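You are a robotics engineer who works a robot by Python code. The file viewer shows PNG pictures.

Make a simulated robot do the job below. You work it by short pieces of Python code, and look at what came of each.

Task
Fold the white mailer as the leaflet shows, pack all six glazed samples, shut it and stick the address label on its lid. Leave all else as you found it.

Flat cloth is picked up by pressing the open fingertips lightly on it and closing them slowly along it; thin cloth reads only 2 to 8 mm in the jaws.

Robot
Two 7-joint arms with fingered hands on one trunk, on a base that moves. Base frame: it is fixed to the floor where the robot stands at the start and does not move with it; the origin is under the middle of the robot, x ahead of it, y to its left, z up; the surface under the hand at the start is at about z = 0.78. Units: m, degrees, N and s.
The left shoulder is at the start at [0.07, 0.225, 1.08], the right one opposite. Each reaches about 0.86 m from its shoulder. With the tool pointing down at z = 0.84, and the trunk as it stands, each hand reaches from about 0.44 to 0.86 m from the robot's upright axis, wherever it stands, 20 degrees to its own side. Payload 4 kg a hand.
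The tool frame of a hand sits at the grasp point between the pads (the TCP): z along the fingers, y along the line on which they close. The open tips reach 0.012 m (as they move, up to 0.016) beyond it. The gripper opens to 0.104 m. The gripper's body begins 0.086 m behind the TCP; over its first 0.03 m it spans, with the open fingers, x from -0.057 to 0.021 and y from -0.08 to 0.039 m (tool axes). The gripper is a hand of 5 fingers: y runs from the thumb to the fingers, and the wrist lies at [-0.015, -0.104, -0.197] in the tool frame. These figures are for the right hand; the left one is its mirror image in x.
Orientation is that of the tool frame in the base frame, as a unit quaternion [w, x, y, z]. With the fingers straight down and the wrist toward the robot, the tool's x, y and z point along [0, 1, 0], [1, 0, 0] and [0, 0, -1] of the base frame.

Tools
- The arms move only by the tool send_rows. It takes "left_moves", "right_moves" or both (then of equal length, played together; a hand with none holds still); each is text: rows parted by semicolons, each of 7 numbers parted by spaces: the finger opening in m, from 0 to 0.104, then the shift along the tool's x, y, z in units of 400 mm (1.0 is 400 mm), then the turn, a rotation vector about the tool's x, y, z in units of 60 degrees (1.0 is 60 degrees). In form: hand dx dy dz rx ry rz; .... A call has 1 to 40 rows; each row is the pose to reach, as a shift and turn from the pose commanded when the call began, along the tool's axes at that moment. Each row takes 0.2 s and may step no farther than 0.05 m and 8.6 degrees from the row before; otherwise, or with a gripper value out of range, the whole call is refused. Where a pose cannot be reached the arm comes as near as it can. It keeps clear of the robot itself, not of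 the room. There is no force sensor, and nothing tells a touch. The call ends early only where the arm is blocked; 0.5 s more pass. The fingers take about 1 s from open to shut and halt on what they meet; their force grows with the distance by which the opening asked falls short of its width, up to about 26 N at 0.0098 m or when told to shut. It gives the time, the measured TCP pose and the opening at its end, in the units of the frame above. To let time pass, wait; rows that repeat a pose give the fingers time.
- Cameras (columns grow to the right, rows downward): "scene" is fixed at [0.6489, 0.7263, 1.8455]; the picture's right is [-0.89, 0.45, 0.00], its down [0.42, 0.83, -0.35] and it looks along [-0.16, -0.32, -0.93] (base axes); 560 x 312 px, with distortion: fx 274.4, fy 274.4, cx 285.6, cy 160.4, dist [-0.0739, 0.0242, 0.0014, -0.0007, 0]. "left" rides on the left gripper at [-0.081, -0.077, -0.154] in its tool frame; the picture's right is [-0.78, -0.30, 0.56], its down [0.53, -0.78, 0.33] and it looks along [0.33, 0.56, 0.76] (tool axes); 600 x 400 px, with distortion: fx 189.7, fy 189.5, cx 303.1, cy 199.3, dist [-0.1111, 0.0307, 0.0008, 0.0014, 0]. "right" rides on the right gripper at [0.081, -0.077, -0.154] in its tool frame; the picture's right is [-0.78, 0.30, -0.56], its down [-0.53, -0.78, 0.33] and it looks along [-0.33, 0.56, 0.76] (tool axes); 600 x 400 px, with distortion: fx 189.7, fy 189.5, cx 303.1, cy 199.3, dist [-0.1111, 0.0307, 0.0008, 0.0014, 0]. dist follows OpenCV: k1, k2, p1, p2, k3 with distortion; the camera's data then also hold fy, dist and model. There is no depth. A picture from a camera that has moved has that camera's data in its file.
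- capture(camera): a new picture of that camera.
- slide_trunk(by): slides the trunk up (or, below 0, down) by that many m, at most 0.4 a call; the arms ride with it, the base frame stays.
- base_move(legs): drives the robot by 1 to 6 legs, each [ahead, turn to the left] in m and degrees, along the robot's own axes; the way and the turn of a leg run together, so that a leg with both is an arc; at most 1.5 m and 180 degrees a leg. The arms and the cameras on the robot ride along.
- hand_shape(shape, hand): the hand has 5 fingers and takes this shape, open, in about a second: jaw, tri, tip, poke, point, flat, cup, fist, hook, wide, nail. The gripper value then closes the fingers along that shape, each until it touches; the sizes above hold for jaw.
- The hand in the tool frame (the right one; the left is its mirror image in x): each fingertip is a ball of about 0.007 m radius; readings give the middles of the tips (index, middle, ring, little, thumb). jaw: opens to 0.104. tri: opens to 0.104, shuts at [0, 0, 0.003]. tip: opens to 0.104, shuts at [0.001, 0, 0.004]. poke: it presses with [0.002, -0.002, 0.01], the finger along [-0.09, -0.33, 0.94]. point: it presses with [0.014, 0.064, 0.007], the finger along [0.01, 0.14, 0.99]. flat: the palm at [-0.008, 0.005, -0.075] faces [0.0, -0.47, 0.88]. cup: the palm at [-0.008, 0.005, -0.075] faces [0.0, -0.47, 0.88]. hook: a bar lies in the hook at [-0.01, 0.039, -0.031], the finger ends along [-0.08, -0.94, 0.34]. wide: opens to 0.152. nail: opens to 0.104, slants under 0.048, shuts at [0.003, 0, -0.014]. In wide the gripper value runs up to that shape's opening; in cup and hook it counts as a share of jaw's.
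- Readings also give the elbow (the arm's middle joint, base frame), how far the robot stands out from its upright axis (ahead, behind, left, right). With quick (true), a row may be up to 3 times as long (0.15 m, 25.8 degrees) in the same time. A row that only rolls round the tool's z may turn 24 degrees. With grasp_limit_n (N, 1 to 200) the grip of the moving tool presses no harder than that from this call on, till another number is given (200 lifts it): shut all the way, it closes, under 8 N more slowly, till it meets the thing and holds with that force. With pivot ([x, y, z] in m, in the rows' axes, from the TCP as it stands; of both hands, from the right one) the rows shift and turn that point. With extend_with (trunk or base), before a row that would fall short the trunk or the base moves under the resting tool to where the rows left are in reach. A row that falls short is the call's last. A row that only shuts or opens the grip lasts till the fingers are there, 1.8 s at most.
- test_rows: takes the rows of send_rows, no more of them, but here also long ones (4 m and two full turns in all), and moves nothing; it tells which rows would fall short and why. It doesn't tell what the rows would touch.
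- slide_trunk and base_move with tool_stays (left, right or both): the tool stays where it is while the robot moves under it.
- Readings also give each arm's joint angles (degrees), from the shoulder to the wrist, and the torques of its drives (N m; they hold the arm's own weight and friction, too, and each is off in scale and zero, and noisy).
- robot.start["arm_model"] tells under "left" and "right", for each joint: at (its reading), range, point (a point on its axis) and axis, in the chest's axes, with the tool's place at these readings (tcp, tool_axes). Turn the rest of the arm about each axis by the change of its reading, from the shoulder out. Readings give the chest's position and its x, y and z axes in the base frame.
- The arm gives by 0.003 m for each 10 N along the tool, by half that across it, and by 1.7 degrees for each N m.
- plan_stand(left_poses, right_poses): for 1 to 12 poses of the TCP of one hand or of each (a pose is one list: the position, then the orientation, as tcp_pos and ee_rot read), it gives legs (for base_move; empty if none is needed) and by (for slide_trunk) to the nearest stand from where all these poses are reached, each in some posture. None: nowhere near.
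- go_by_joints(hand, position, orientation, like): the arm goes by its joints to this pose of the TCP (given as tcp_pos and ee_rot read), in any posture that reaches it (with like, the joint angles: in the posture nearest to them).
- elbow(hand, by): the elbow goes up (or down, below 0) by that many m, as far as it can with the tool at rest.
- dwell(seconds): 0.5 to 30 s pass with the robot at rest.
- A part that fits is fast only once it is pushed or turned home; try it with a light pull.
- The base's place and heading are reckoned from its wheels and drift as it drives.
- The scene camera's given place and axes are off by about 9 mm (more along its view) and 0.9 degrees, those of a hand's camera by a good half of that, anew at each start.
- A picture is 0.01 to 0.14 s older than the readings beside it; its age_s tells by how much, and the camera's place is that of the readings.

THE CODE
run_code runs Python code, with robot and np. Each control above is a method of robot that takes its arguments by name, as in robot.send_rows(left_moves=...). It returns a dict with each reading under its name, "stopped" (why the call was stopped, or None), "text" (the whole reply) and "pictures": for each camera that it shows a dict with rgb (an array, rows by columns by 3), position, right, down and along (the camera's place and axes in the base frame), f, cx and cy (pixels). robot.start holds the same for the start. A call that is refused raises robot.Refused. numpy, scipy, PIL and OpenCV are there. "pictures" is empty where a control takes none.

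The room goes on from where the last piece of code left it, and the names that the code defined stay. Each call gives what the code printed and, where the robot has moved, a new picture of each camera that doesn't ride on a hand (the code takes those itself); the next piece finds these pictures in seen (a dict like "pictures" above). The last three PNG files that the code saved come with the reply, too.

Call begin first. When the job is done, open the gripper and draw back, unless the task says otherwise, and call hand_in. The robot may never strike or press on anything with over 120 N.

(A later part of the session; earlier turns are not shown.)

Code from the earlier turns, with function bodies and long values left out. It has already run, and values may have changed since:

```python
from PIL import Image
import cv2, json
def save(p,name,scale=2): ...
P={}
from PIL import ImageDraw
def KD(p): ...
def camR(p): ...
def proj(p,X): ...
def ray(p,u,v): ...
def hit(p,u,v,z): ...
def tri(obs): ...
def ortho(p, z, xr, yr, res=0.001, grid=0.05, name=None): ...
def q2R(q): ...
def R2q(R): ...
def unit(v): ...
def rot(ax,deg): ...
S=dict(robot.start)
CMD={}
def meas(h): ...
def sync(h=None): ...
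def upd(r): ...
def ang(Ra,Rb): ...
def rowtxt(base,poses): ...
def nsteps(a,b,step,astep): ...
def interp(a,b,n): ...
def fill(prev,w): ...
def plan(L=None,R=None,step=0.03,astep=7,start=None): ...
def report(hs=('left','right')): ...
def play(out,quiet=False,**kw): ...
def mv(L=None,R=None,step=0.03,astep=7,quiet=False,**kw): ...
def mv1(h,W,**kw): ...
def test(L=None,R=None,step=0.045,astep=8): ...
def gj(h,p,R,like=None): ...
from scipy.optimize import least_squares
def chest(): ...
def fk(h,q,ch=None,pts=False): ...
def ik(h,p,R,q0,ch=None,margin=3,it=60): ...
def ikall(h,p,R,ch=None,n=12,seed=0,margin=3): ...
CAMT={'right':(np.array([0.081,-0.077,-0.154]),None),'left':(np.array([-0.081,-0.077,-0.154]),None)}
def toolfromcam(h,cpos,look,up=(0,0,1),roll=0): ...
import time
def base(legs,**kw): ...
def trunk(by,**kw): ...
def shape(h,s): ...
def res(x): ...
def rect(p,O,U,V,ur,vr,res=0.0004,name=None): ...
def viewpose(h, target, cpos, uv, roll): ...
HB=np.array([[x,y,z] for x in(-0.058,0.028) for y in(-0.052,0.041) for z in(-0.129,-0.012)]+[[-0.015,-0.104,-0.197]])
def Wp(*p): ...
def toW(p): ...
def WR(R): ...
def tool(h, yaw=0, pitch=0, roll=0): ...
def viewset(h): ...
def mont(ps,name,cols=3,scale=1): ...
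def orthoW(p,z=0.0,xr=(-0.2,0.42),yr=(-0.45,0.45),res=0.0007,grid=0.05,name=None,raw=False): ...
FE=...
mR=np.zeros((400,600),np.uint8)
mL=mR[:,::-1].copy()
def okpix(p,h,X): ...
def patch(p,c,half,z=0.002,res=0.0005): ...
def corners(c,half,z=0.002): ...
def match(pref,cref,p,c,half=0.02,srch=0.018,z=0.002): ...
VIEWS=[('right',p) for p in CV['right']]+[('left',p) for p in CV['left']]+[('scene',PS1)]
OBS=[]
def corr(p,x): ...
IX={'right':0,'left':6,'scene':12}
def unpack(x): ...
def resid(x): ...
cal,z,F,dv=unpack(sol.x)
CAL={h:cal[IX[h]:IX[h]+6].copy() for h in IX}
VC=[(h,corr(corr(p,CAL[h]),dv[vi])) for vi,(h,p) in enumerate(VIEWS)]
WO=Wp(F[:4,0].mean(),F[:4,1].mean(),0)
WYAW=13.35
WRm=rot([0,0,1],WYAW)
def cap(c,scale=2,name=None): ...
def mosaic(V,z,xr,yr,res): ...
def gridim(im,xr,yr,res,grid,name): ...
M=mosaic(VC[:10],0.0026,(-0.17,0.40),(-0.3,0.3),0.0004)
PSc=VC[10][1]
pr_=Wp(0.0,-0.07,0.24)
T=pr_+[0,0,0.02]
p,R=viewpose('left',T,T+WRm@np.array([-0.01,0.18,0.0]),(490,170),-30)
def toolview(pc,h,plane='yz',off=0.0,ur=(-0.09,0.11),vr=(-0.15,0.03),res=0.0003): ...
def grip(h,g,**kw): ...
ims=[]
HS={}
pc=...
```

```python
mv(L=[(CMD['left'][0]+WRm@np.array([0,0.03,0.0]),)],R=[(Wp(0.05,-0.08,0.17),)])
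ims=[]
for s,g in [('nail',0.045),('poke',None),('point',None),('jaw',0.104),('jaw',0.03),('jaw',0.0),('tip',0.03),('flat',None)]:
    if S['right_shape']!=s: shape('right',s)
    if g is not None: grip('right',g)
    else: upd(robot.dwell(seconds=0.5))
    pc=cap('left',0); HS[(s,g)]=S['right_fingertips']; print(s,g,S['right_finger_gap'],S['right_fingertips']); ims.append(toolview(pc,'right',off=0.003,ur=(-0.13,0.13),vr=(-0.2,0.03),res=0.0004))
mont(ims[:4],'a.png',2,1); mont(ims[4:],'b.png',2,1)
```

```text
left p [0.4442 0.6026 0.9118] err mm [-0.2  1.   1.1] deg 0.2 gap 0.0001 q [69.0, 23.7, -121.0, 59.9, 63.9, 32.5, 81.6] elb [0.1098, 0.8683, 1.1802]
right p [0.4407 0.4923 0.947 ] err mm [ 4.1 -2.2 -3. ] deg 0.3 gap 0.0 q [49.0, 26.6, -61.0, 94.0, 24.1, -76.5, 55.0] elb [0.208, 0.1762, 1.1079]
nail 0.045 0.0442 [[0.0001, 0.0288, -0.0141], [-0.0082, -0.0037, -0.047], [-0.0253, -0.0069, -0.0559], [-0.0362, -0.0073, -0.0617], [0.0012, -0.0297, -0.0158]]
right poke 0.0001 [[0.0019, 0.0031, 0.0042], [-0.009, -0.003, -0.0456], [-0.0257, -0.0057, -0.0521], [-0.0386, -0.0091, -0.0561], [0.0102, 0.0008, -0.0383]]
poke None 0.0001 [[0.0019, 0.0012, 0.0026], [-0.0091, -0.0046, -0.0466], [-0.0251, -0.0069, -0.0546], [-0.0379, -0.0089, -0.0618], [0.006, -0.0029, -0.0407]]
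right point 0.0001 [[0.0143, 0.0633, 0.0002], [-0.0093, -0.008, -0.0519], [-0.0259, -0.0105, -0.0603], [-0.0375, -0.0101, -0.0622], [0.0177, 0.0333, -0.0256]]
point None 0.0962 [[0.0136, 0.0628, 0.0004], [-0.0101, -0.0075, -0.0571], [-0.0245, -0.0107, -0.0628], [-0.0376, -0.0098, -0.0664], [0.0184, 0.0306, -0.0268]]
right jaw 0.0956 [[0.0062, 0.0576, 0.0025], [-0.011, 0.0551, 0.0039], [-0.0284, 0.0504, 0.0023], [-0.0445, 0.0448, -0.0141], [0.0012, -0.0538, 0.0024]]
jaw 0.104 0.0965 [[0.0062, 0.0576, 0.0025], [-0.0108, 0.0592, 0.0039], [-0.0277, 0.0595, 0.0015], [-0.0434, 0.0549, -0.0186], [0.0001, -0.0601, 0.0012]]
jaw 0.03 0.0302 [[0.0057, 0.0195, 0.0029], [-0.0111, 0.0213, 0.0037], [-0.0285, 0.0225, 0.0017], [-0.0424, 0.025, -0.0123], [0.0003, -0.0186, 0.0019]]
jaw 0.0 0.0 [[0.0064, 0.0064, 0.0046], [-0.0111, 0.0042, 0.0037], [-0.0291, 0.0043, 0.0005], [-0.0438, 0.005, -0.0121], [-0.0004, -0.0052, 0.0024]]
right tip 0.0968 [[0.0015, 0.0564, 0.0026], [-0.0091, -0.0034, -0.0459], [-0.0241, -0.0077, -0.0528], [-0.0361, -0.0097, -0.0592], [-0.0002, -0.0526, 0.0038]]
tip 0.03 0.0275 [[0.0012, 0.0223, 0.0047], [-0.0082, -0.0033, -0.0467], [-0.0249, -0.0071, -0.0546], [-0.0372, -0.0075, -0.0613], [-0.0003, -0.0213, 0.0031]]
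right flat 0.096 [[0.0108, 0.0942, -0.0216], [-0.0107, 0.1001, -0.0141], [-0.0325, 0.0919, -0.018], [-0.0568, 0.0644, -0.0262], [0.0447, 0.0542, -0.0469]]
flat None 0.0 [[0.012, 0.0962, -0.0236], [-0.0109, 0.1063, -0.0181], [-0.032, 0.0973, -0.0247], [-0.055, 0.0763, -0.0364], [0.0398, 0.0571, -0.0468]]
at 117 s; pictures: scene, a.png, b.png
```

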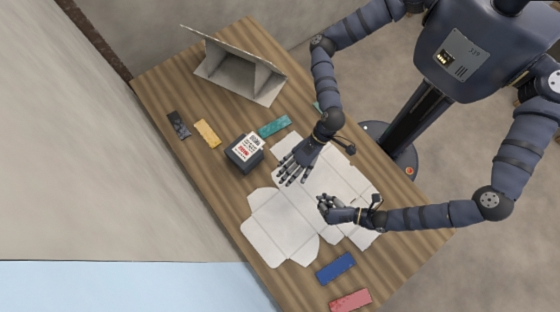

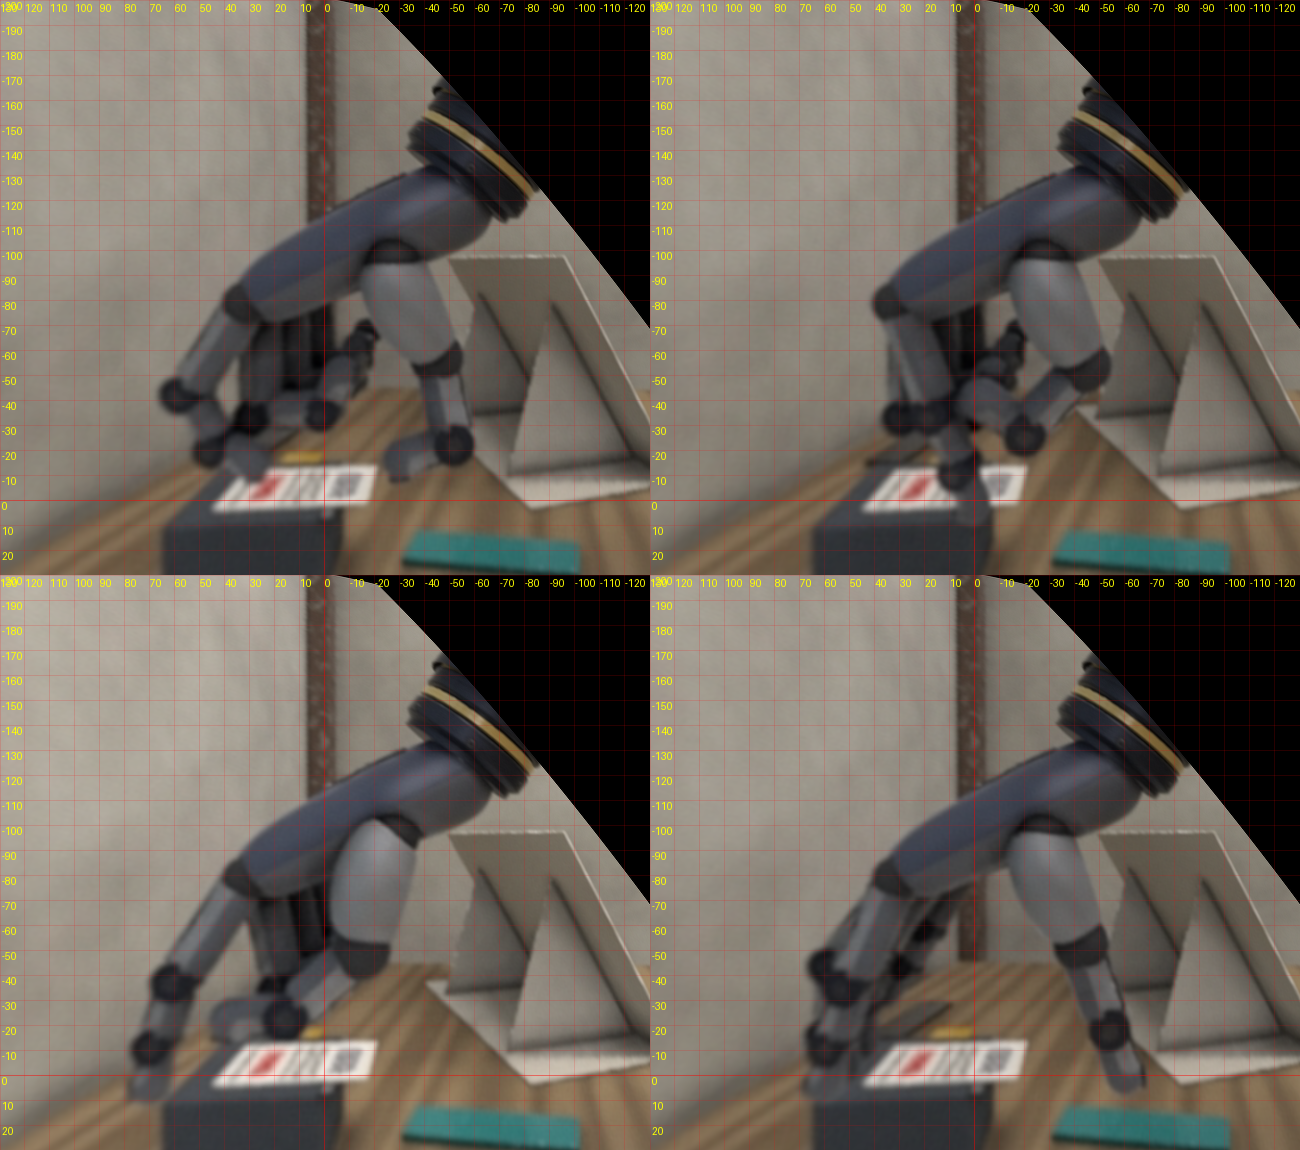

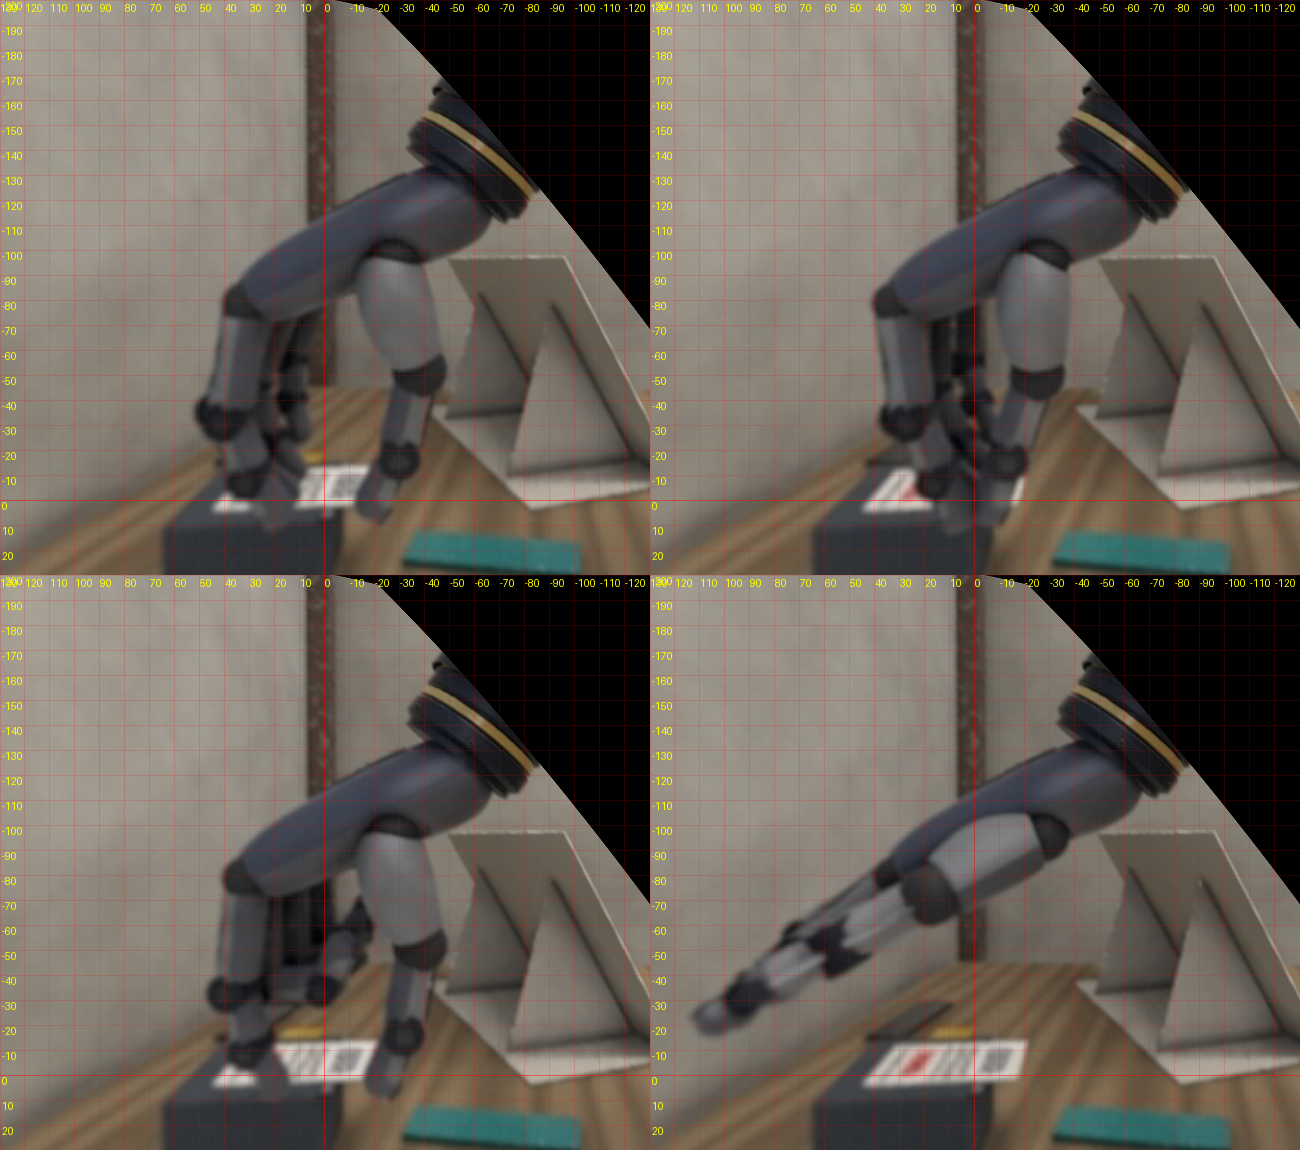

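```python
def mir(poly,sx=1,sy=1): return [(sx*a,sy*b) for a,b in poly]
ear=[(80,117.5),(80,187),(83,190.5),(134,190.5),(146.5,166),(150,117.5)]
wing=[(156,110),(157,122),(166,138),(182,153),(218,175.5),(272,175.5),(295,110)]
PAN={'base':(None,None,None,[(-76.5,-120),(-76.5,120),(76.5,120),(76.5,-120)]),
 'F':('base',(-76.5,0),(-1,0),[(-76.5,-117.5),(-152,-117.5),(-152,-10),(-142,0),(-152,10),(-152,117.5),(-76.5,117.5)]),
 'B':('base',(76.5,0),(1,0),[(76.5,-117.5),(152,-117.5),(152,117.5),(76.5,117.5)]),
 'lid':('B',(152,0),(1,0),[(152,-110),(302,-110),(302,110),(152,110)]),
 'T':('lid',(302,0),(1,0),[(302,-105),(352,-105),(365,-99),(371,-86),(371,86),(365,99),(352,105),(302,105)])}
for n,s in (('L',1),('R',-1)):
    PAN['F'+n]=('F',(0,117.5*s),(0,s),mir(ear,-1,s)); PAN['B'+n]=('B',(0,117.5*s),(0,s),mir(ear,1,s))
    PAN['W'+n]=('lid',(0,110*s),(0,s),mir(wing,1,s))
    PAN['O'+n]=('base',(0,120*s),(0,s),mir([(-78,120),(-78,196.5),(78,196.5),(78,120)],1,s))
    PAN['S'+n]=('O'+n,(0,196.5*s),(0,s),mir([(-74,196.5),(-74,202.5),(74,202.5),(74,196.5)],1,s))
    PAN['I'+n]=('S'+n,(0,202.5*s),(0,s),mir([(-74,202.5),(-71.5,276),(-55,276),(-54,279),(-27,279),(-26,276),(26,276),(27,279),(54,279),(55,276),(71.5,276),(74,202.5)],1,s))
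ANG={k:0.0 for k in PAN}; BP=[0.0,0.0,0.0]; ZM=0.0017
def panT(k,A=None):
    A=A or ANG; par,hp,d,_=PAN[k]
    if par is None: return np.eye(3),np.zeros(3)
    R0,t0=panT(par,A); c=np.array([hp[0],hp[1],0])/1000; Ri=rot(np.cross([d[0],d[1],0],[0,0,1]),A[k])
    return R0@Ri,R0@(c-Ri@c)+t0
def Bp(*p,bp=None):
    bp=BP if bp is None else bp
    p=np.array(p[0] if len(p)==1 else p,float); return Wp(p@rot([0,0,1],bp[2]).T+[bp[0],bp[1],0])
def toB(p): return (toW(p)-[BP[0],BP[1],0])@rot([0,0,1],BP[2])
def btool(yaw=0,pitch=0,roll=0): return tool(None,yaw+BP[2],pitch,roll)
def panpt(k,xy,A=None,bp=None):
    R,t=panT(k,A); xy=np.atleast_2d(xy)/1000.
    if xy.shape[1]==2: xy=np.c_[xy,np.zeros(len(xy))]
    return Bp(xy@R.T+t+[0,0,ZM],bp=bp)
SLOTS=[[(sx*25,sy*114.5),(sx*56,sy*114.5)] for sx in(1,-1) for sy in(1,-1)]
def overlay(p,name=None,scale=2,A=None,bp=None,crop=None,keys=None,pts=None):
    I=Image.fromarray(p['rgb']); I=I.resize((int(I.width*scale),int(I.height*scale)),Image.LANCZOS); d=ImageDraw.Draw(I,'RGBA')
    def line(k,poly,col):
        poly=np.array(poly,float)
        for a,b in zip(poly[:-1],poly[1:]):
            uv=(proj(p,panpt(k,a+np.linspace(0,1,12)[:,None]*(b-a),A,bp))+0.5)*scale
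            if np.abs(uv).max()<5000: d.line([tuple(x) for x in uv],fill=col)
    for k in (PAN if keys is None else keys): line(k,PAN[k][3]+PAN[k][3][:1],(255,0,0,150))
    if keys is None or 'base' in keys:
        for s in SLOTS: line('base',s,(0,255,0,200))
    if pts is not None:
        for u,v in (proj(p,pts)+0.5)*scale: d.ellipse([u-3,v-3,u+3,v+3],outline=(0,0,255,255))
    if crop: I=I.crop([int(c*scale) for c in crop])
    if name: I.save(name)
    return I
def tips(h):
    p,R=meas(h); return toB(p+np.array(S[h+'_fingertips'])@R.T)*1000
def at(pt,R,off): return np.array(pt)-R@np.array(off,float)
def force(h,tau0):
    q=S[h+'_joint angles']; p,R,J,A=fk(h,q,pts=True); Jv=np.cross(A,p-J)
    dt=np.array(S[h+'_joint torques'])-tau0; w=np.array([0.3,0.3,0.3,0.25,0.08,0.08,0.05])
    return -np.linalg.lstsq(Jv/w[:,None],dt/w,rcond=None)[0]@WRm
mv(L=[(Wp(0.03,0.2,0.2),btool(-60))],R=[(Wp(-0.1,-0.15,0.2),btool(0))])
shape('left','poke'); shape('right','nail'); grip('right',0.044)
RL=btool(-70)
gj('left',Bp(0.01,0.06,0.05),RL,like=S['left_joint angles'])
gj('right',Bp(-0.15,-0.09,0.08),btool(0,8),like=S['right_joint angles'])
overlay(cap('left',0),'a.png'); overlay(cap('right',0),'b.png')
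```

```text
left p [0.3538 0.7626 0.98  ] err mm [1.3 0.3 0. ] deg 0.4 gap 0.0001 q [111.3, 35.5, -147.8, 90.6, -20.4, 17.6, 117.4] elb [0.0735, 0.9278, 1.3818]
right p [0.31   0.3911 0.9784] err mm [ 3.2 -0.7 -1.6] deg 0.6 gap 0.0 q [37.8, 49.3, -58.1, 130.9, 24.4, -86.0, 65.2] elb [0.1444, 0.0532, 1.1251]
left poke 0.0001 [[-0.0019, 0.0019, 0.0035], [0.0085, -0.0038, -0.0418], [0.0252, -0.0068, -0.0526], [0.0391, -0.0087, -0.0566], [-0.0103, 0.0008, -0.0379]]
right nail 0.0941 [[0.0004, 0.0593, 0.0019], [-0.0087, -0.0033, -0.0459], [-0.0254, -0.007, -0.0509], [-0.0393, -0.0082, -0.0558], [0.0094, -0.0534, 0.0043]]
left p [0.3671 0.6221 0.8287] err mm [ 1.7  0.6 -1.3] deg 0.3 gap 0.0001 q [85.0, 16.4, -137.8, 73.1, -20.1, 10.6, 110.3] elb [0.1512, 0.8417, 1.256]
right p [0.2444 0.4377 0.8604] err mm [ 0.1 -0.9  0.4] deg 0.2 gap 0.0443 q [33.1, 41.4, -85.6, 123.3, -9.3, -80.6, 87.2] elb [0.132, 0.083, 1.0813]
at 127 s; pictures: scene, a.png, b.png
```

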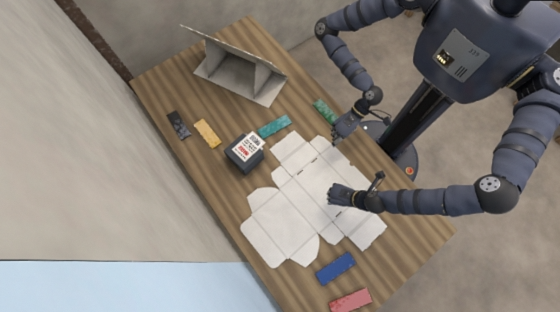

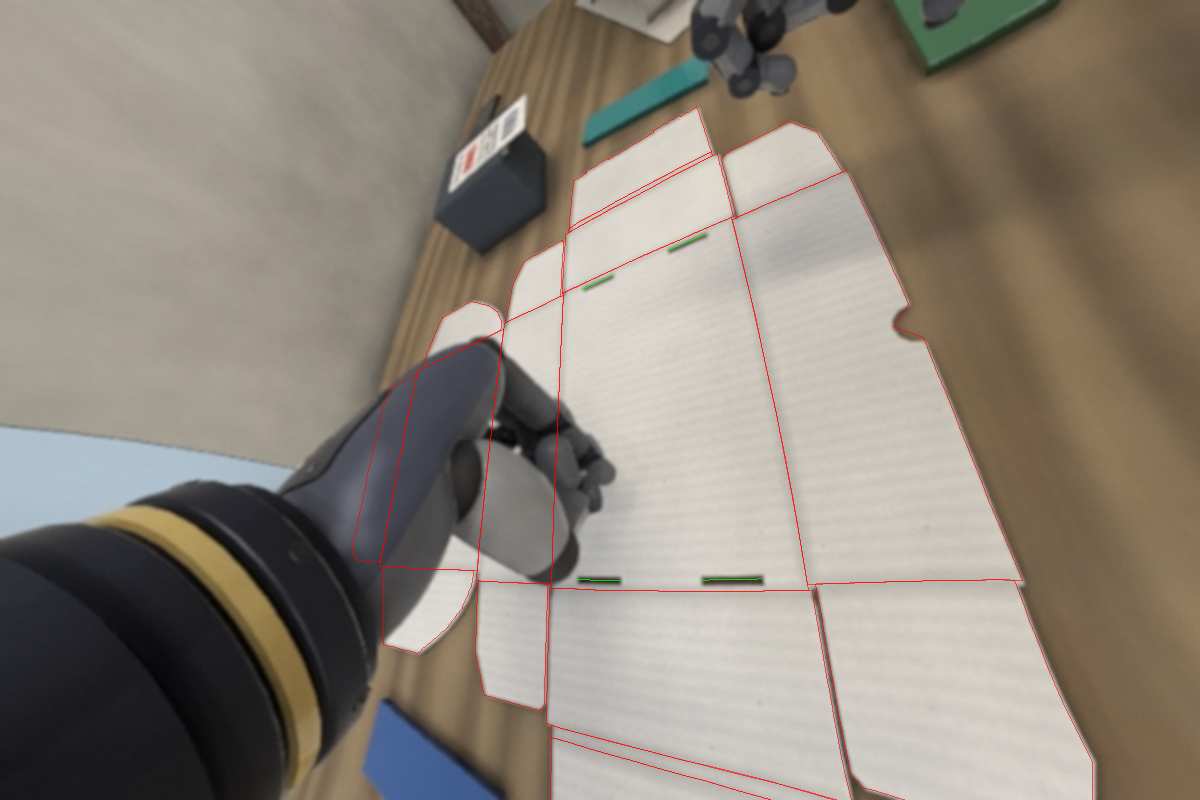

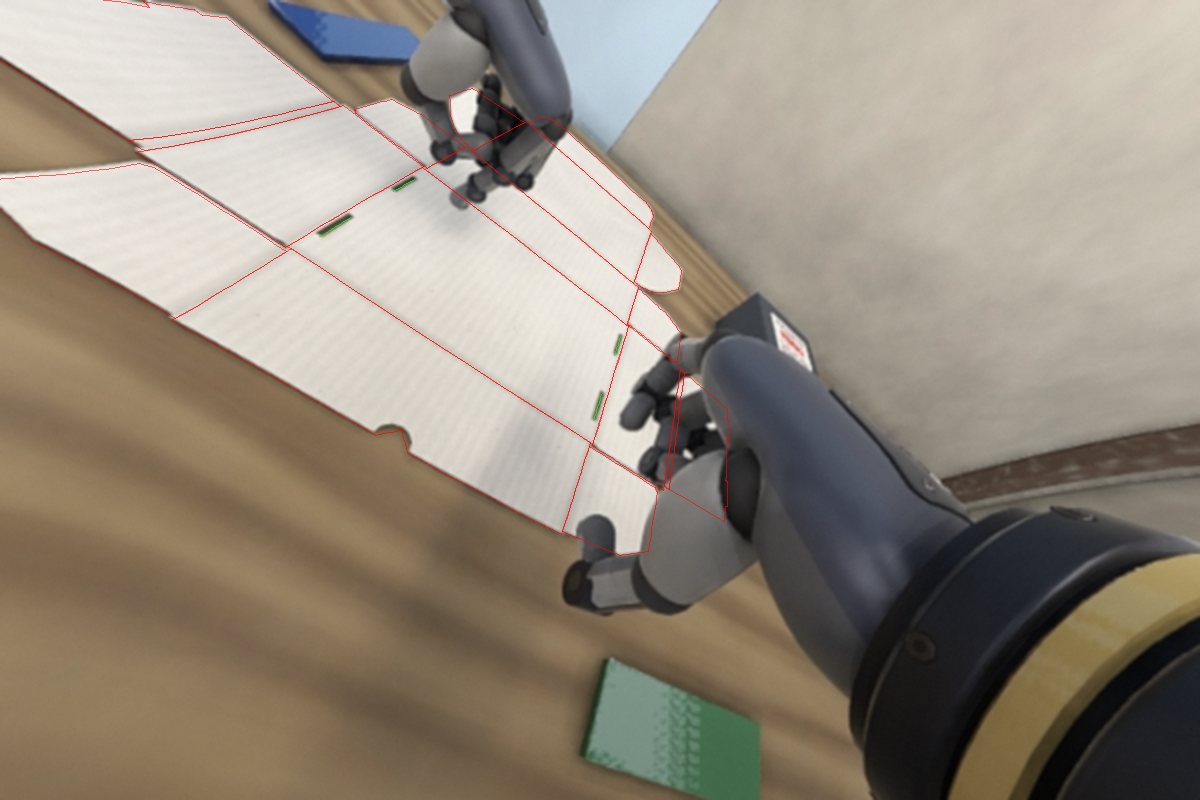

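```python
mv(L=[(Bp(0.01,0.06,0.022),)],step=0.015)
tau0=np.array(S['left_joint torques'])
for z in [0.018,0.015,0.013,0.011,0.009]:
    mv(L=[(Bp(0.01,0.06,z),)],quiet=True)
    print(z,toB(meas('left')[0])*1000,S['left_fingertips'][0],tips('left')[0],force('left',tau0).round(1),S['left_joint torques'])
```

```text
left p [0.3664 0.6205 0.8008] err mm [ 1.  -1.  -1.2] deg 0.2 gap 0.0001 q [79.4, 15.7, -135.1, 67.5, -20.5, 12.0, 107.3] elb [0.1444, 0.8346, 1.2239]
0.018 [10.3897 60.6136 16.9   ] [-0.0029, -0.0003, 0.0024] [ 7.5544 59.8879 14.5137] [ 0.  -0.  -1.9] [17.37, 0.2, 4.3, -0.45, 0.2, -0.26, -0.03]
0.015 [11.4369 60.2623 15.8   ] [-0.0029, -0.0003, 0.0024] [ 8.6063 59.5368 13.4079] [ 0.1 -0.4 -0.9] [16.35, 0.7, 4.65, -1.09, 0.17, -0.13, -0.07]
0.013 [10.7244 58.9925 13.1   ] [-0.0029, -0.0003, 0.0024] [ 7.8939 58.267  10.7079] [ 0.1 -0.6 -0.7] [16.44, 0.57, 4.29, -0.93, 0.14, -0.11, -0.16]
0.011 [10.8497 58.6544 12.8   ] [-0.0028, -0.0019, 0.0018] [ 7.5675 59.4684 10.996 ] [ 1.1 -0.6  3.7] [13.72, 0.74, 2.91, -0.28, -0.01, 0.15, -0.1]
0.009 [11.0212 58.5109 12.7   ] [-0.0028, -0.0019, 0.0018] [ 7.7392 59.3213 10.894 ] [ 0.2 -1.3  5.7] [13.46, 1.35, 1.84, -0.58, -0.11, -0.1, -0.13]
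at 131 s; pictures: scene
```

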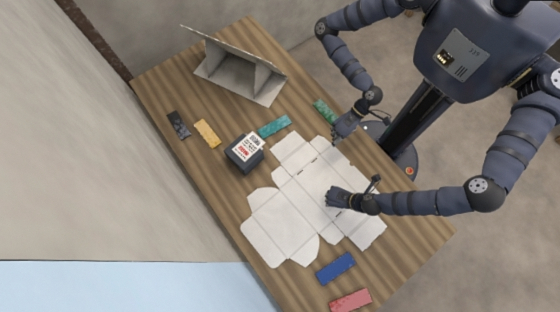

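```python
NT=np.array([0.001,-0.0255,-0.0065])
RR=btool(0,5)
mv(R=[(at(Bp(-0.163,-0.06,0.012),RR,NT),RR)],step=0.015)
tau0=np.array(S['right_joint torques'])
for z in [0.006,0.004,0.002,0.0005,-0.001]:
    mv(R=[(at(Bp(-0.163,-0.06,z),RR,NT),RR)],quiet=True)
    p,R=meas('right'); f=force('right',tau0)
    print(z,toB(p+R@NT)*1000,S['right_fingertips'][4],tips('right')[[0,4]].ravel().round(1),f.round(1))
    if f[2]>3: break
overlay(cap('left',0),'a.png',4,crop=(300,20,520,200)); overlay(cap('right',0),'b.png',5,crop=(200,170,400,330))
```

```text
right p [0.2501 0.4704 0.7893] err mm [-0.1  0.6  1.6] deg 0.5 gap 0.0443 q [31.0, 33.0, -86.6, 107.5, -9.8, -73.4, 88.9] elb [0.1297, 0.126, 1.0531]
0.006 [-163.3071  -59.6587    7.8389] [0.0004, -0.03, -0.0146] [-109.9  -59.4   20.8 -168.6  -60.3   15.5] [-0.  -0.2  0.8]
0.004 [-162.8816  -58.7319    5.8389] [0.0004, -0.03, -0.0146] [-109.5  -58.5   18.8 -168.1  -59.3   13.5] [ 0.7 -0.3 -0.3]
0.002 [-162.9641  -59.9456    3.1389] [0.0004, -0.03, -0.0146] [-109.6  -59.7   16.1 -168.2  -60.6   10.8] [ 0.9  0.2 -0.3]
0.0005 [-163.2098  -59.6818    1.6389] [0.0004, -0.03, -0.0146] [-109.8  -59.4   14.6 -168.5  -60.3    9.3] [ 0.7 -0.2  0.1]
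-0.001 [-161.8874  -60.6978   -0.109 ] [0.0004, -0.03, -0.0146] [-108.4  -60.4   12.5 -167.1  -61.3    7.6] [-0.4  0.4  2.9]
at 136 s; pictures: scene, a.png, b.png
```

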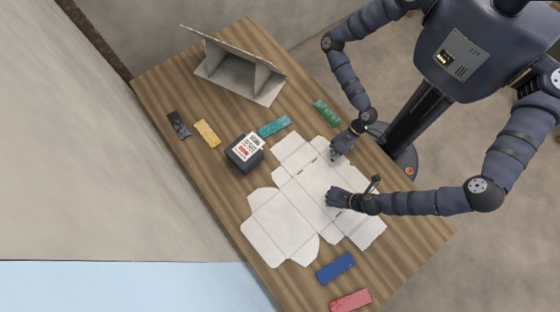

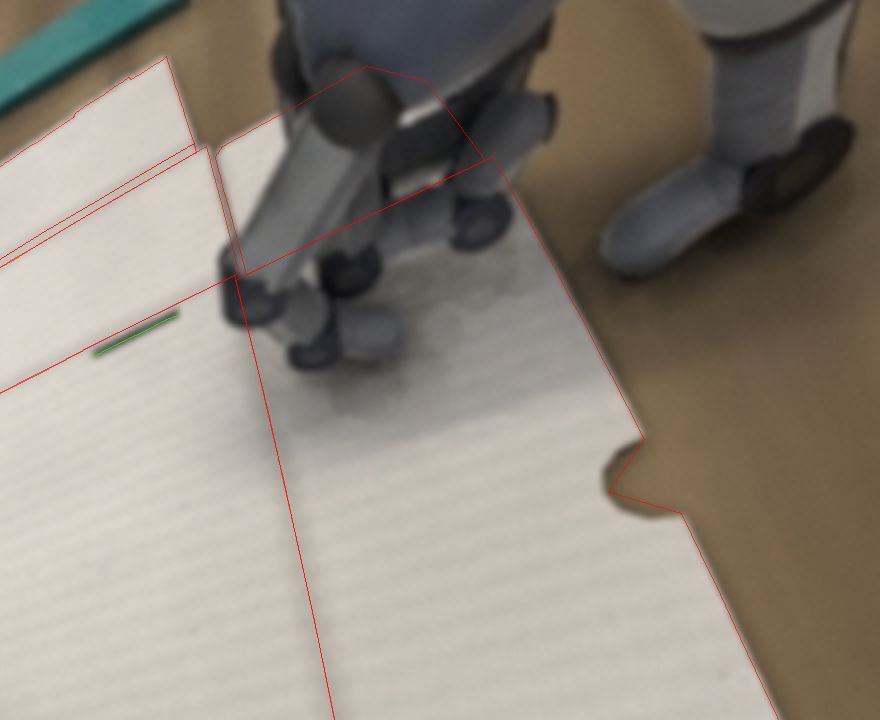

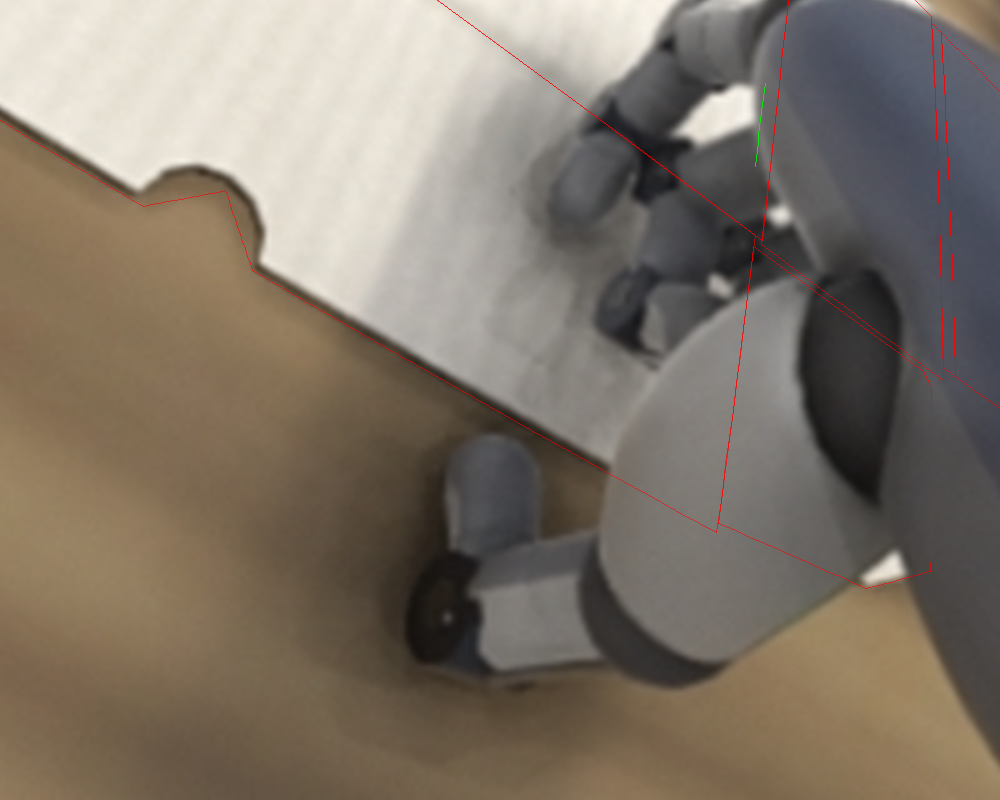

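```python
for x in [-0.157,-0.153,-0.151,-0.149,-0.147]:
    mv(R=[(at(Bp(x,-0.06,-0.001),RR,NT),RR)],quiet=True,step=0.003)
    p,R=meas('right'); f=force('right',tau0)
    print(x,toB(p+R@NT)*1000,S['right_fingertips'][4],tips('right')[[4]].ravel().round(1),f.round(1))
    if f[0]<-5: break
x0=x
mv(R=[(at(Bp(x0+0.0005,-0.06,0.006),RR,NT),RR),(at(Bp(x0+0.002,-0.06,0.015),RR,NT),RR)],quiet=True,step=0.003)
print(force('right',tau0).round(1))
overlay(cap('left',0),'a.png',4,crop=(300,20,560,330)); overlay(cap('right',0),'b.png',5,crop=(200,170,400,330))
```

```text
-0.157 [-156.4575  -60.3098   -0.0107] [0.0004, -0.03, -0.0146] [-161.7  -60.9    7.7] [-1.5 -0.6  3.3]
-0.153 [-153.6325  -59.2329    0.0893] [0.0004, -0.03, -0.0146] [-158.8  -59.8    7.8] [-0.6 -0.8  3.1]
-0.151 [-151.7367  -58.6862   -0.3358] [0.0012, -0.031, -0.0145] [-157.9  -58.5    7.2] [-2.6 -0.8  3.3]
-0.149 [-150.4635  -59.4476    0.2965] [0.0014, -0.0299, -0.0143] [-155.5  -59.1    7.7] [-3.6 -0.8  3.3]
-0.147 [-148.4921  -58.9893   -1.2303] [0.0014, -0.0299, -0.0143] [-153.5  -58.6    6.2] [-3.3 -0.6  2.6]
[-0.5 -0.4  1.1]
at 142 s; pictures: scene, a.png, b.png
```

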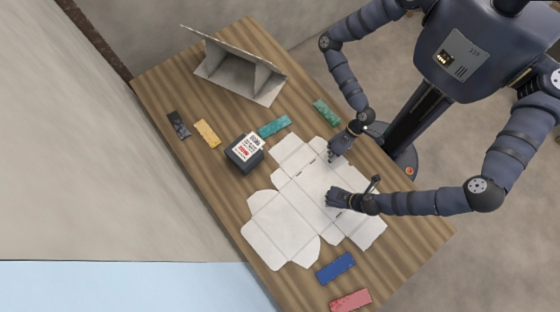

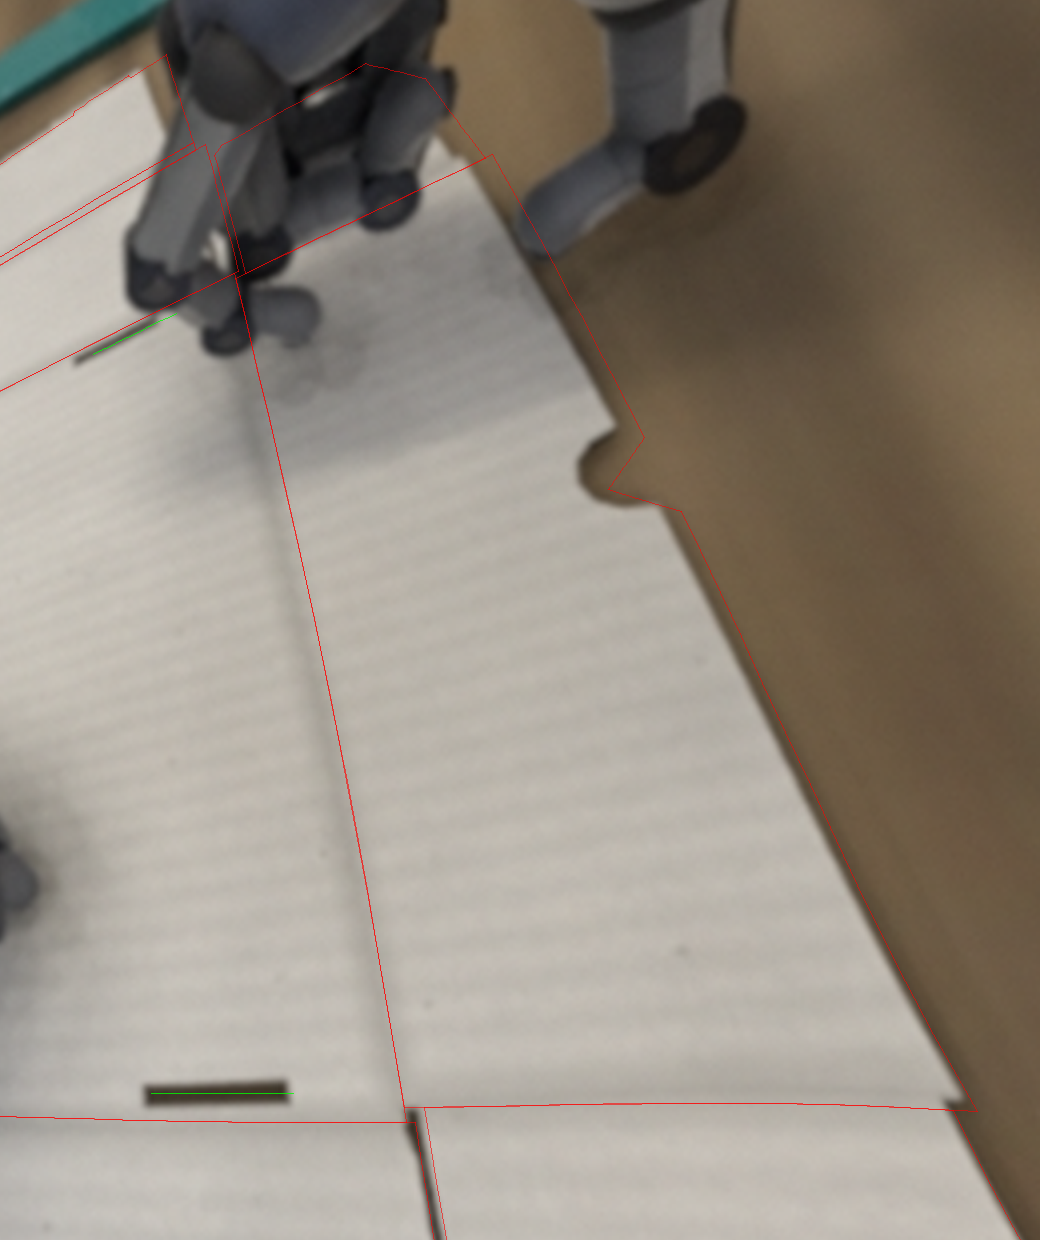

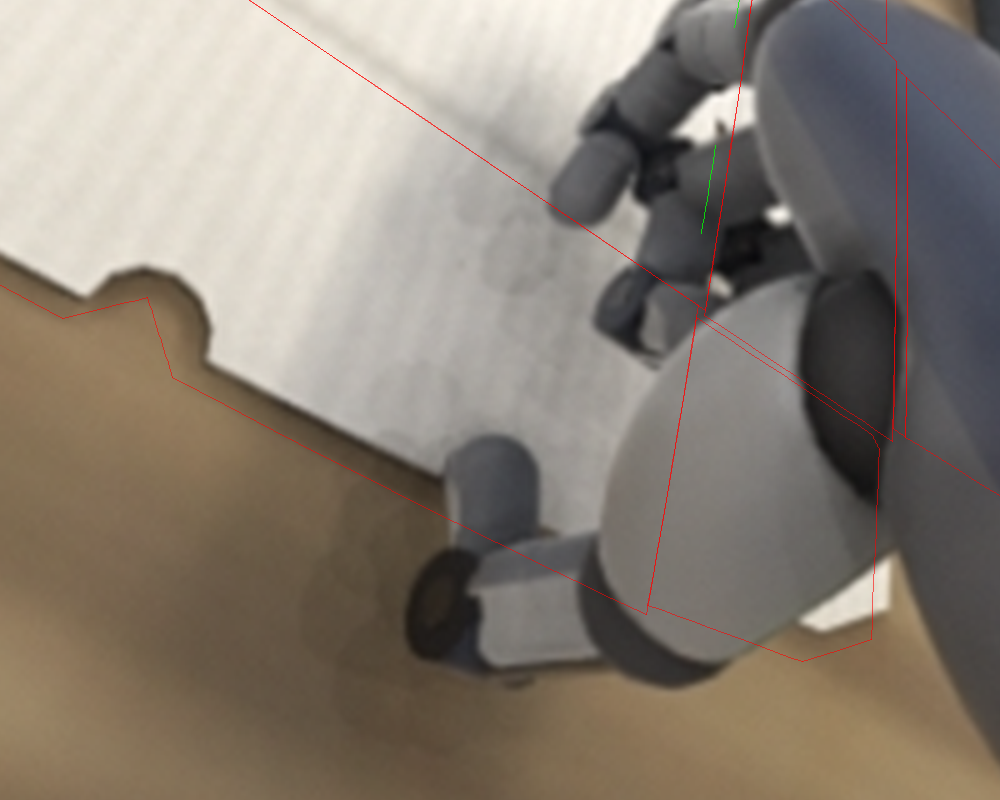

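```python
from scipy.ndimage import map_coordinates
def free_edges():
    E=[]
    for k,(par,hp,d,poly) in PAN.items():
        if k=='base': continue
        poly=np.array(poly,float); cen=poly.mean(0)
        for a,b in zip(poly,np.roll(poly,-1,0)):
            L=np.linalg.norm(b-a)
            if L<14: continue
            n=np.array([b[1]-a[1],a[0]-b[0]])/L
            if n@((a+b)/2-cen)<0: n=-n
            for t in np.linspace(0.15,0.85,max(2,int(L/10))): E.append((k,a+t*(b-a),n))
    for sx in(1,-1):
        for sy in(1,-1):
            pass
    return E
EDG=free_edges()
def classify(p):
    im=cv2.GaussianBlur(p['rgb'].astype(np.float32),(0,0),0.6); mx=im.max(2); sat=(mx-im[:,:,2])/np.maximum(mx,1)
    return im,sat
def slotobs(p,bp=None,win=10):
    out=[]; g=p['rgb'].astype(float).mean(2)
    for s in SLOTS:
        c=np.mean(s,0); xs=np.arange(-16-win,16+win,0.5); ys=np.arange(-2-win,2+win,0.5); X,Y=np.meshgrid(xs,ys)
        Q=panpt('base',np.c_[X.ravel()+c[0],Y.ravel()+c[1],np.full(X.size,0.7)],bp=bp); uv=proj(p,Q)
        if (uv<0).any() or (uv[:,0]>g.shape[1]-1).any() or (uv[:,1]>g.shape[0]-1).any(): continue
        im=map_coordinates(g,[uv[:,1],uv[:,0]],order=1).reshape(X.shape).astype(np.float32)
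        T=np.ones((20,74),np.float32); T[6:14,6:68]=0; T=cv2.GaussianBlur(T,(0,0),1.5)
        r=cv2.matchTemplate(im,T,cv2.TM_CCOEFF_NORMED); i,j=np.unravel_index(r.argmax(),r.shape)
        if r[i,j]>0.8: out.append((c,proj(p,panpt('base',[[c[0]+xs[j]+18.25,c[1]+ys[i]+4.75,0.7]],bp=bp))[0]))
    return out
def fit(pics,keys=(),pose=True,edges=None,srch=(10,5,3),man=(),slots=True,setit=True,verbose=True):
    A=dict(ANG); x=np.r_[BP[0]*1000,BP[1]*1000,BP[2],[A[k] for k in keys]]; x0=x.copy()
    def st(x):
        B=dict(A)
        for k,v in zip(keys,x[3:]): B[k]=v
        return B,([x[0]/1000,x[1]/1000,x[2]] if pose else list(BP))
    cl=[classify(p) for p in pics]
    for sr in srch:
        B,bp=st(x); ob=[]; so=[]
        for p,(im,sat) in zip(pics,cl):
            if slots: so+=[(p,c,uv) for c,uv in slotobs(p,bp,sr)]
            for k in set(e[0] for e in EDG):
                if edges is not None and k not in edges: continue
                es=[e for e in EDG if e[0]==k]; pts=np.array([e[1] for e in es]); ns=np.array([e[2] for e in es]); ts=np.c_[-ns[:,1],ns[:,0]]
                Q=panpt(k,pts,B,bp); u0=proj(p,Q); un=proj(p,panpt(k,pts+ns,B,bp))-u0; ut=proj(p,panpt(k,pts+ts,B,bp))-u0
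                for pt,q,u,a,b in zip(pts,Q,u0,un,ut):
                    if not(5<u[0]<im.shape[1]-5 and 5<u[1]<im.shape[0]-5) or np.linalg.norm(b)<1e-3: continue
                    n=unit([b[1],-b[0]]); n*=np.sign(n@a)
                    rr=max(2.5,sr*0.001*p['f']/np.linalg.norm(q-p['position'])); t=np.arange(-rr-3,rr+3,0.25); uv=u+t[:,None]*n
                    bl=map_coordinates(im[:,:,2],[uv[:,1],uv[:,0]],order=1); sa=map_coordinates(sat,[uv[:,1],uv[:,0]],order=1)
                    gr=np.zeros(len(t)); gr[2:-2]=bl[:-4]-bl[4:]; ok=np.zeros(len(t),bool)
                    ok[12:-12]=(sa[:-24]<0.14)&(bl[:-24]>110)&(sa[24:]>0.24)
                    if not ok.any(): continue
                    i=np.argmax(gr*ok)
                    if gr[i]>12 and ok[i] and gr[i]>=max(gr[i-1],gr[i+1]): ob.append((p,k,pt,uv[i],n))
        grp={}
        for o in ob: grp.setdefault((id(o[0]),o[1]),[]).append(o)
        def res(x):
            B,bp=st(x); r=[(x-x0)*0.01]
            for g in grp.values():
                uv=proj(g[0][0],panpt(g[0][1],np.array([list(o[2])+[0.3] for o in g]),B,bp)); r.append(((uv-np.array([o[3] for o in g]))*np.array([o[4] for o in g])).sum(1))
            for p,c,uv in so: r.append(2*(proj(p,panpt('base',[[c[0],c[1],0.7]],B,bp))[0]-uv))
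            for p,k,pt,uv in man: r.append(2*(proj(p,panpt(k,[pt],B,bp))[0]-np.array(uv)))
            return np.concatenate(r)
        s=least_squares(res,x,loss='soft_l1',f_scale=0.7); x=s.x
    B,bp=st(x)
    if verbose: print('fit pose',np.round([bp[0]*1000,bp[1]*1000,bp[2]],1),{k:round(B[k],1) for k in keys},'edges',len(ob),'slots',len(so),'med px %.2f'%np.median(np.abs(s.fun[len(x):])))
    if setit: ANG.update(B); BP[:]=bp
    return B,bp
t0=time.time()
fit([P['left'],P['right']],['F']); print(time.time()-t0)
overlay(P['left'],'a.png',2)
```

```text
fit pose [4.2 0.4 1.5] {'F': np.float64(1.9)} edges 164 slots 2 med px 0.32
0.5878410339355469
at 142 s; pictures: a.png
```

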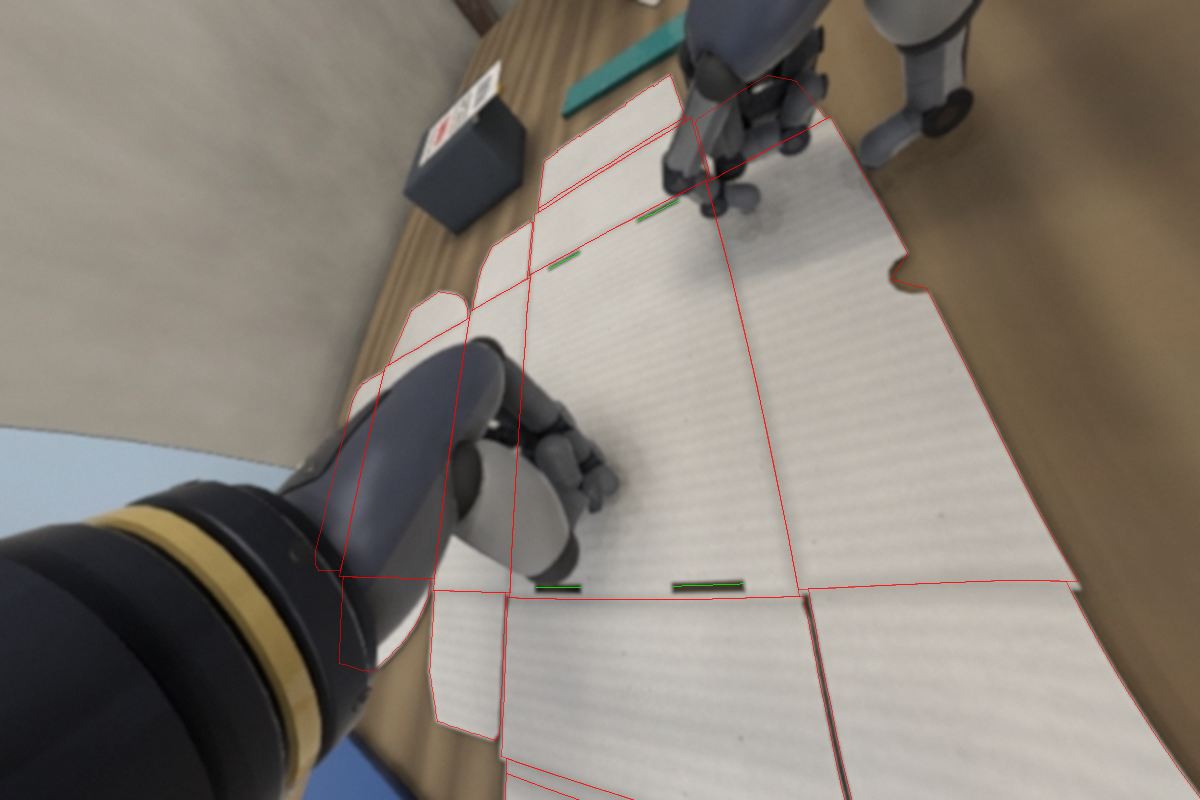

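```python
ANG['F']=0
mv(L=[(Bp(0.01,0.06,0.06),),(Bp(-0.02,0.16,0.16),)],R=[(CMD['right'][0]+[0,0,0.04],),(Bp(-0.05,-0.1,0.22),btool(0))])
def mindist(pa,Ra,ha,pb,Rb,hb):
    def cloud(p,R,h):
        s=1 if h=='right' else -1
        pts=[[x*s,y,z] for x in(-0.058,-0.017,0.024) for y in(-0.06,-0.01,0.045) for z in(-0.129,-0.09,-0.05,-0.005)]+[[s*0.081,-0.077,-0.154],[s*0.05,-0.085,-0.17],[-0.015*s,-0.104,-0.197],[-0.015*s,-0.07,-0.15]]
        return p+np.array(pts)@R.T
    a=cloud(pa,Ra,ha); b=cloud(pb,Rb,hb); return np.linalg.norm(a[:,None]-b[None],axis=2).min()
pr_,Rr_=CMD['right'][:2]; T=pr_+Rr_@np.array([0,-0.01,-0.008])
for uv in [(400,50),(480,60),(300,40)]:
  for roll in [-90,-60,-30,0]:
    p,R=viewpose('left',T,T+Rr_[:,0]*0.09,uv,roll)
    qs=ikall('left',p,R,n=2); B=p+(HB*[-1,1,1])@R.T
    print(uv,roll,toB(p),toB(B).min(0)[2].round(3),mindist(p,R,'left',pr_,Rr_,'right').round(3),[q.round() for q in qs[:1]])
```

```text
left p [0.3144 0.7103 0.9422] err mm [ 1.3 -1.4  2.2] deg 0.3 gap 0.0001 q [106.2, 33.8, -146.0, 96.3, -20.0, 13.5, 108.6] elb [0.088, 0.923, 1.361]
right p [0.3502 0.4546 1.0001] err mm [-0.5  1.9  0.1] deg 0.3 gap 0.0439 q [55.5, 40.0, -69.9, 119.6, 31.2, -85.9, 68.3] elb [0.2085, 0.1101, 1.1553]
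(400, 50) -90 [-0.2146 -0.121   0.1748] 0.063 0.059 [array([  70.,    6., -133.,   70.,   31.,   55.,  169.])]
(400, 50) -60 [-0.1673 -0.121   0.1046] 0.035 0.063 [array([  67.,    3., -132.,   57.,   22.,   48.,  151.])]
(400, 50) -30 [-0.0912 -0.121   0.0675] 0.018 0.063 [array([  65.,    2., -123.,   47.,   10.,   40.,  134.])]
(400, 50) 0 [-0.0068 -0.121   0.0734] 0.035 0.052 [array([  63.,    4., -111.,   44.,   -2.,   30.,  113.])]
(480, 60) -90 [-0.2115 -0.1053  0.1442] 0.055 0.065 [array([  11.,  -10.,  -16.,   76., -117.,   97., -129.])]
(480, 60) -60 [-0.1493 -0.1053  0.0797] 0.013 0.065 [array([  72.,    6., -135.,   67.,   24.,   31.,  157.])]
(480, 60) -30 [-0.0632 -0.1053  0.0549] 0.007 0.065 [array([  67.,    8., -123.,   59.,   12.,   20.,  137.])]
(480, 60) 0 [ 0.0238 -0.1053  0.0765] 0.037 0.065 [array([  60.,   11., -102.,   55.,   -2.,   12.,  112.])]
(300, 40) -90 [-0.2178 -0.1289  0.2237] 0.096 0.042 [array([  63.,    1., -128.,   58.,   34.,   74.,  158.])]
(300, 40) -60 [-0.1945 -0.1289  0.1453] 0.07 0.062 [array([  60.,   -4., -127.,   39.,   19.,   75.,  144.])]
(300, 40) -30 [-0.1352 -0.1289  0.0891] 0.039 0.062 [array([  58.,  -11., -124.,   18.,    5.,   74.,  128.])]
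(300, 40) 0 [-0.0557 -0.1289  0.0702] 0.033 0.038 [array([  61.,  -11., -118.,   17.,   -6.,   62.,  110.])]
at 144 s; pictures: scene
```

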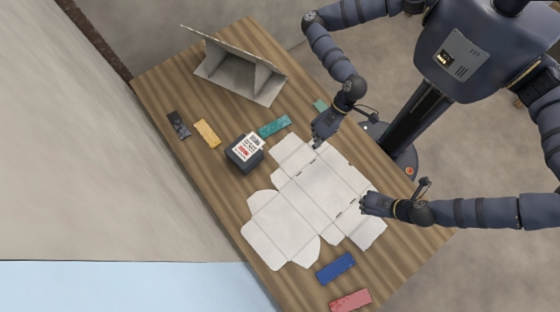

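```python
pr_=Wp(0.0,-0.03,0.30); Rr_=tool(None); T=pr_+Rr_@np.array([0,-0.0,-0.008])
p,R=viewpose('left',T,T+Rr_[:,0]*0.11+[0,0,0.003],(490,130),-30)
print(toB(p),mindist(p,R,'left',pr_,Rr_,'right'))
mv(R=[(pr_,Rr_)])
W_=[(p+WRm@np.array([0,0.1,0.0]),R),(p,R)]
test(L=W_); mv(L=W_)
ims=[]
for g in [0.03,0.044,0.05,0.056]:
    grip('right',g); pc=cap('left',0); print(g,S['right_finger_gap'],S['right_fingertips'][0],S['right_fingertips'][4]); ims.append(toolview(pc,'right',off=0.002,ur=(-0.06,0.065),vr=(-0.035,0.01),res=0.00012))
mont(ims,'a.png',1,1)
```

```text
[ 0.047  -0.0304  0.1544] 0.08506684694960288
right p [0.374  0.5334 1.0813] err mm [-2.4  1.8  1.3] deg 0.3 gap 0.0439 q [66.2, 23.8, -66.0, 108.8, 37.0, -97.5, 67.6] elb [0.2538, 0.2007, 1.18]
13 rows: every row is in reach
left fingertips at the last pose, as now bent (base frame): [[0.425, 0.541, 0.935], [0.428, 0.589, 0.953], [0.427, 0.605, 0.944], [0.428, 0.618, 0.937], [0.427, 0.576, 0.962]]
left p [0.4257 0.5438 0.9336] err mm [-1.  -1.1 -0.8] deg 0.3 gap 0.0001 q [70.8, 22.9, -110.6, 65.5, 14.6, 18.2, 126.0] elb [0.1176, 0.863, 1.1985]
0.03 0.0293 [0.0019, 0.0218, -0.0131] [0.0018, -0.023, -0.0151]
0.044 0.0441 [0.0008, 0.0283, -0.0135] [0.001, -0.0301, -0.015]
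0.05 0.0501 [0.001, 0.0322, -0.0122] [0.0, -0.0334, -0.0127]
0.056 0.0547 [0.0, 0.0346, -0.0079] [-0.0006, -0.035, -0.0109]
at 153 s; pictures: scene, a.png
```

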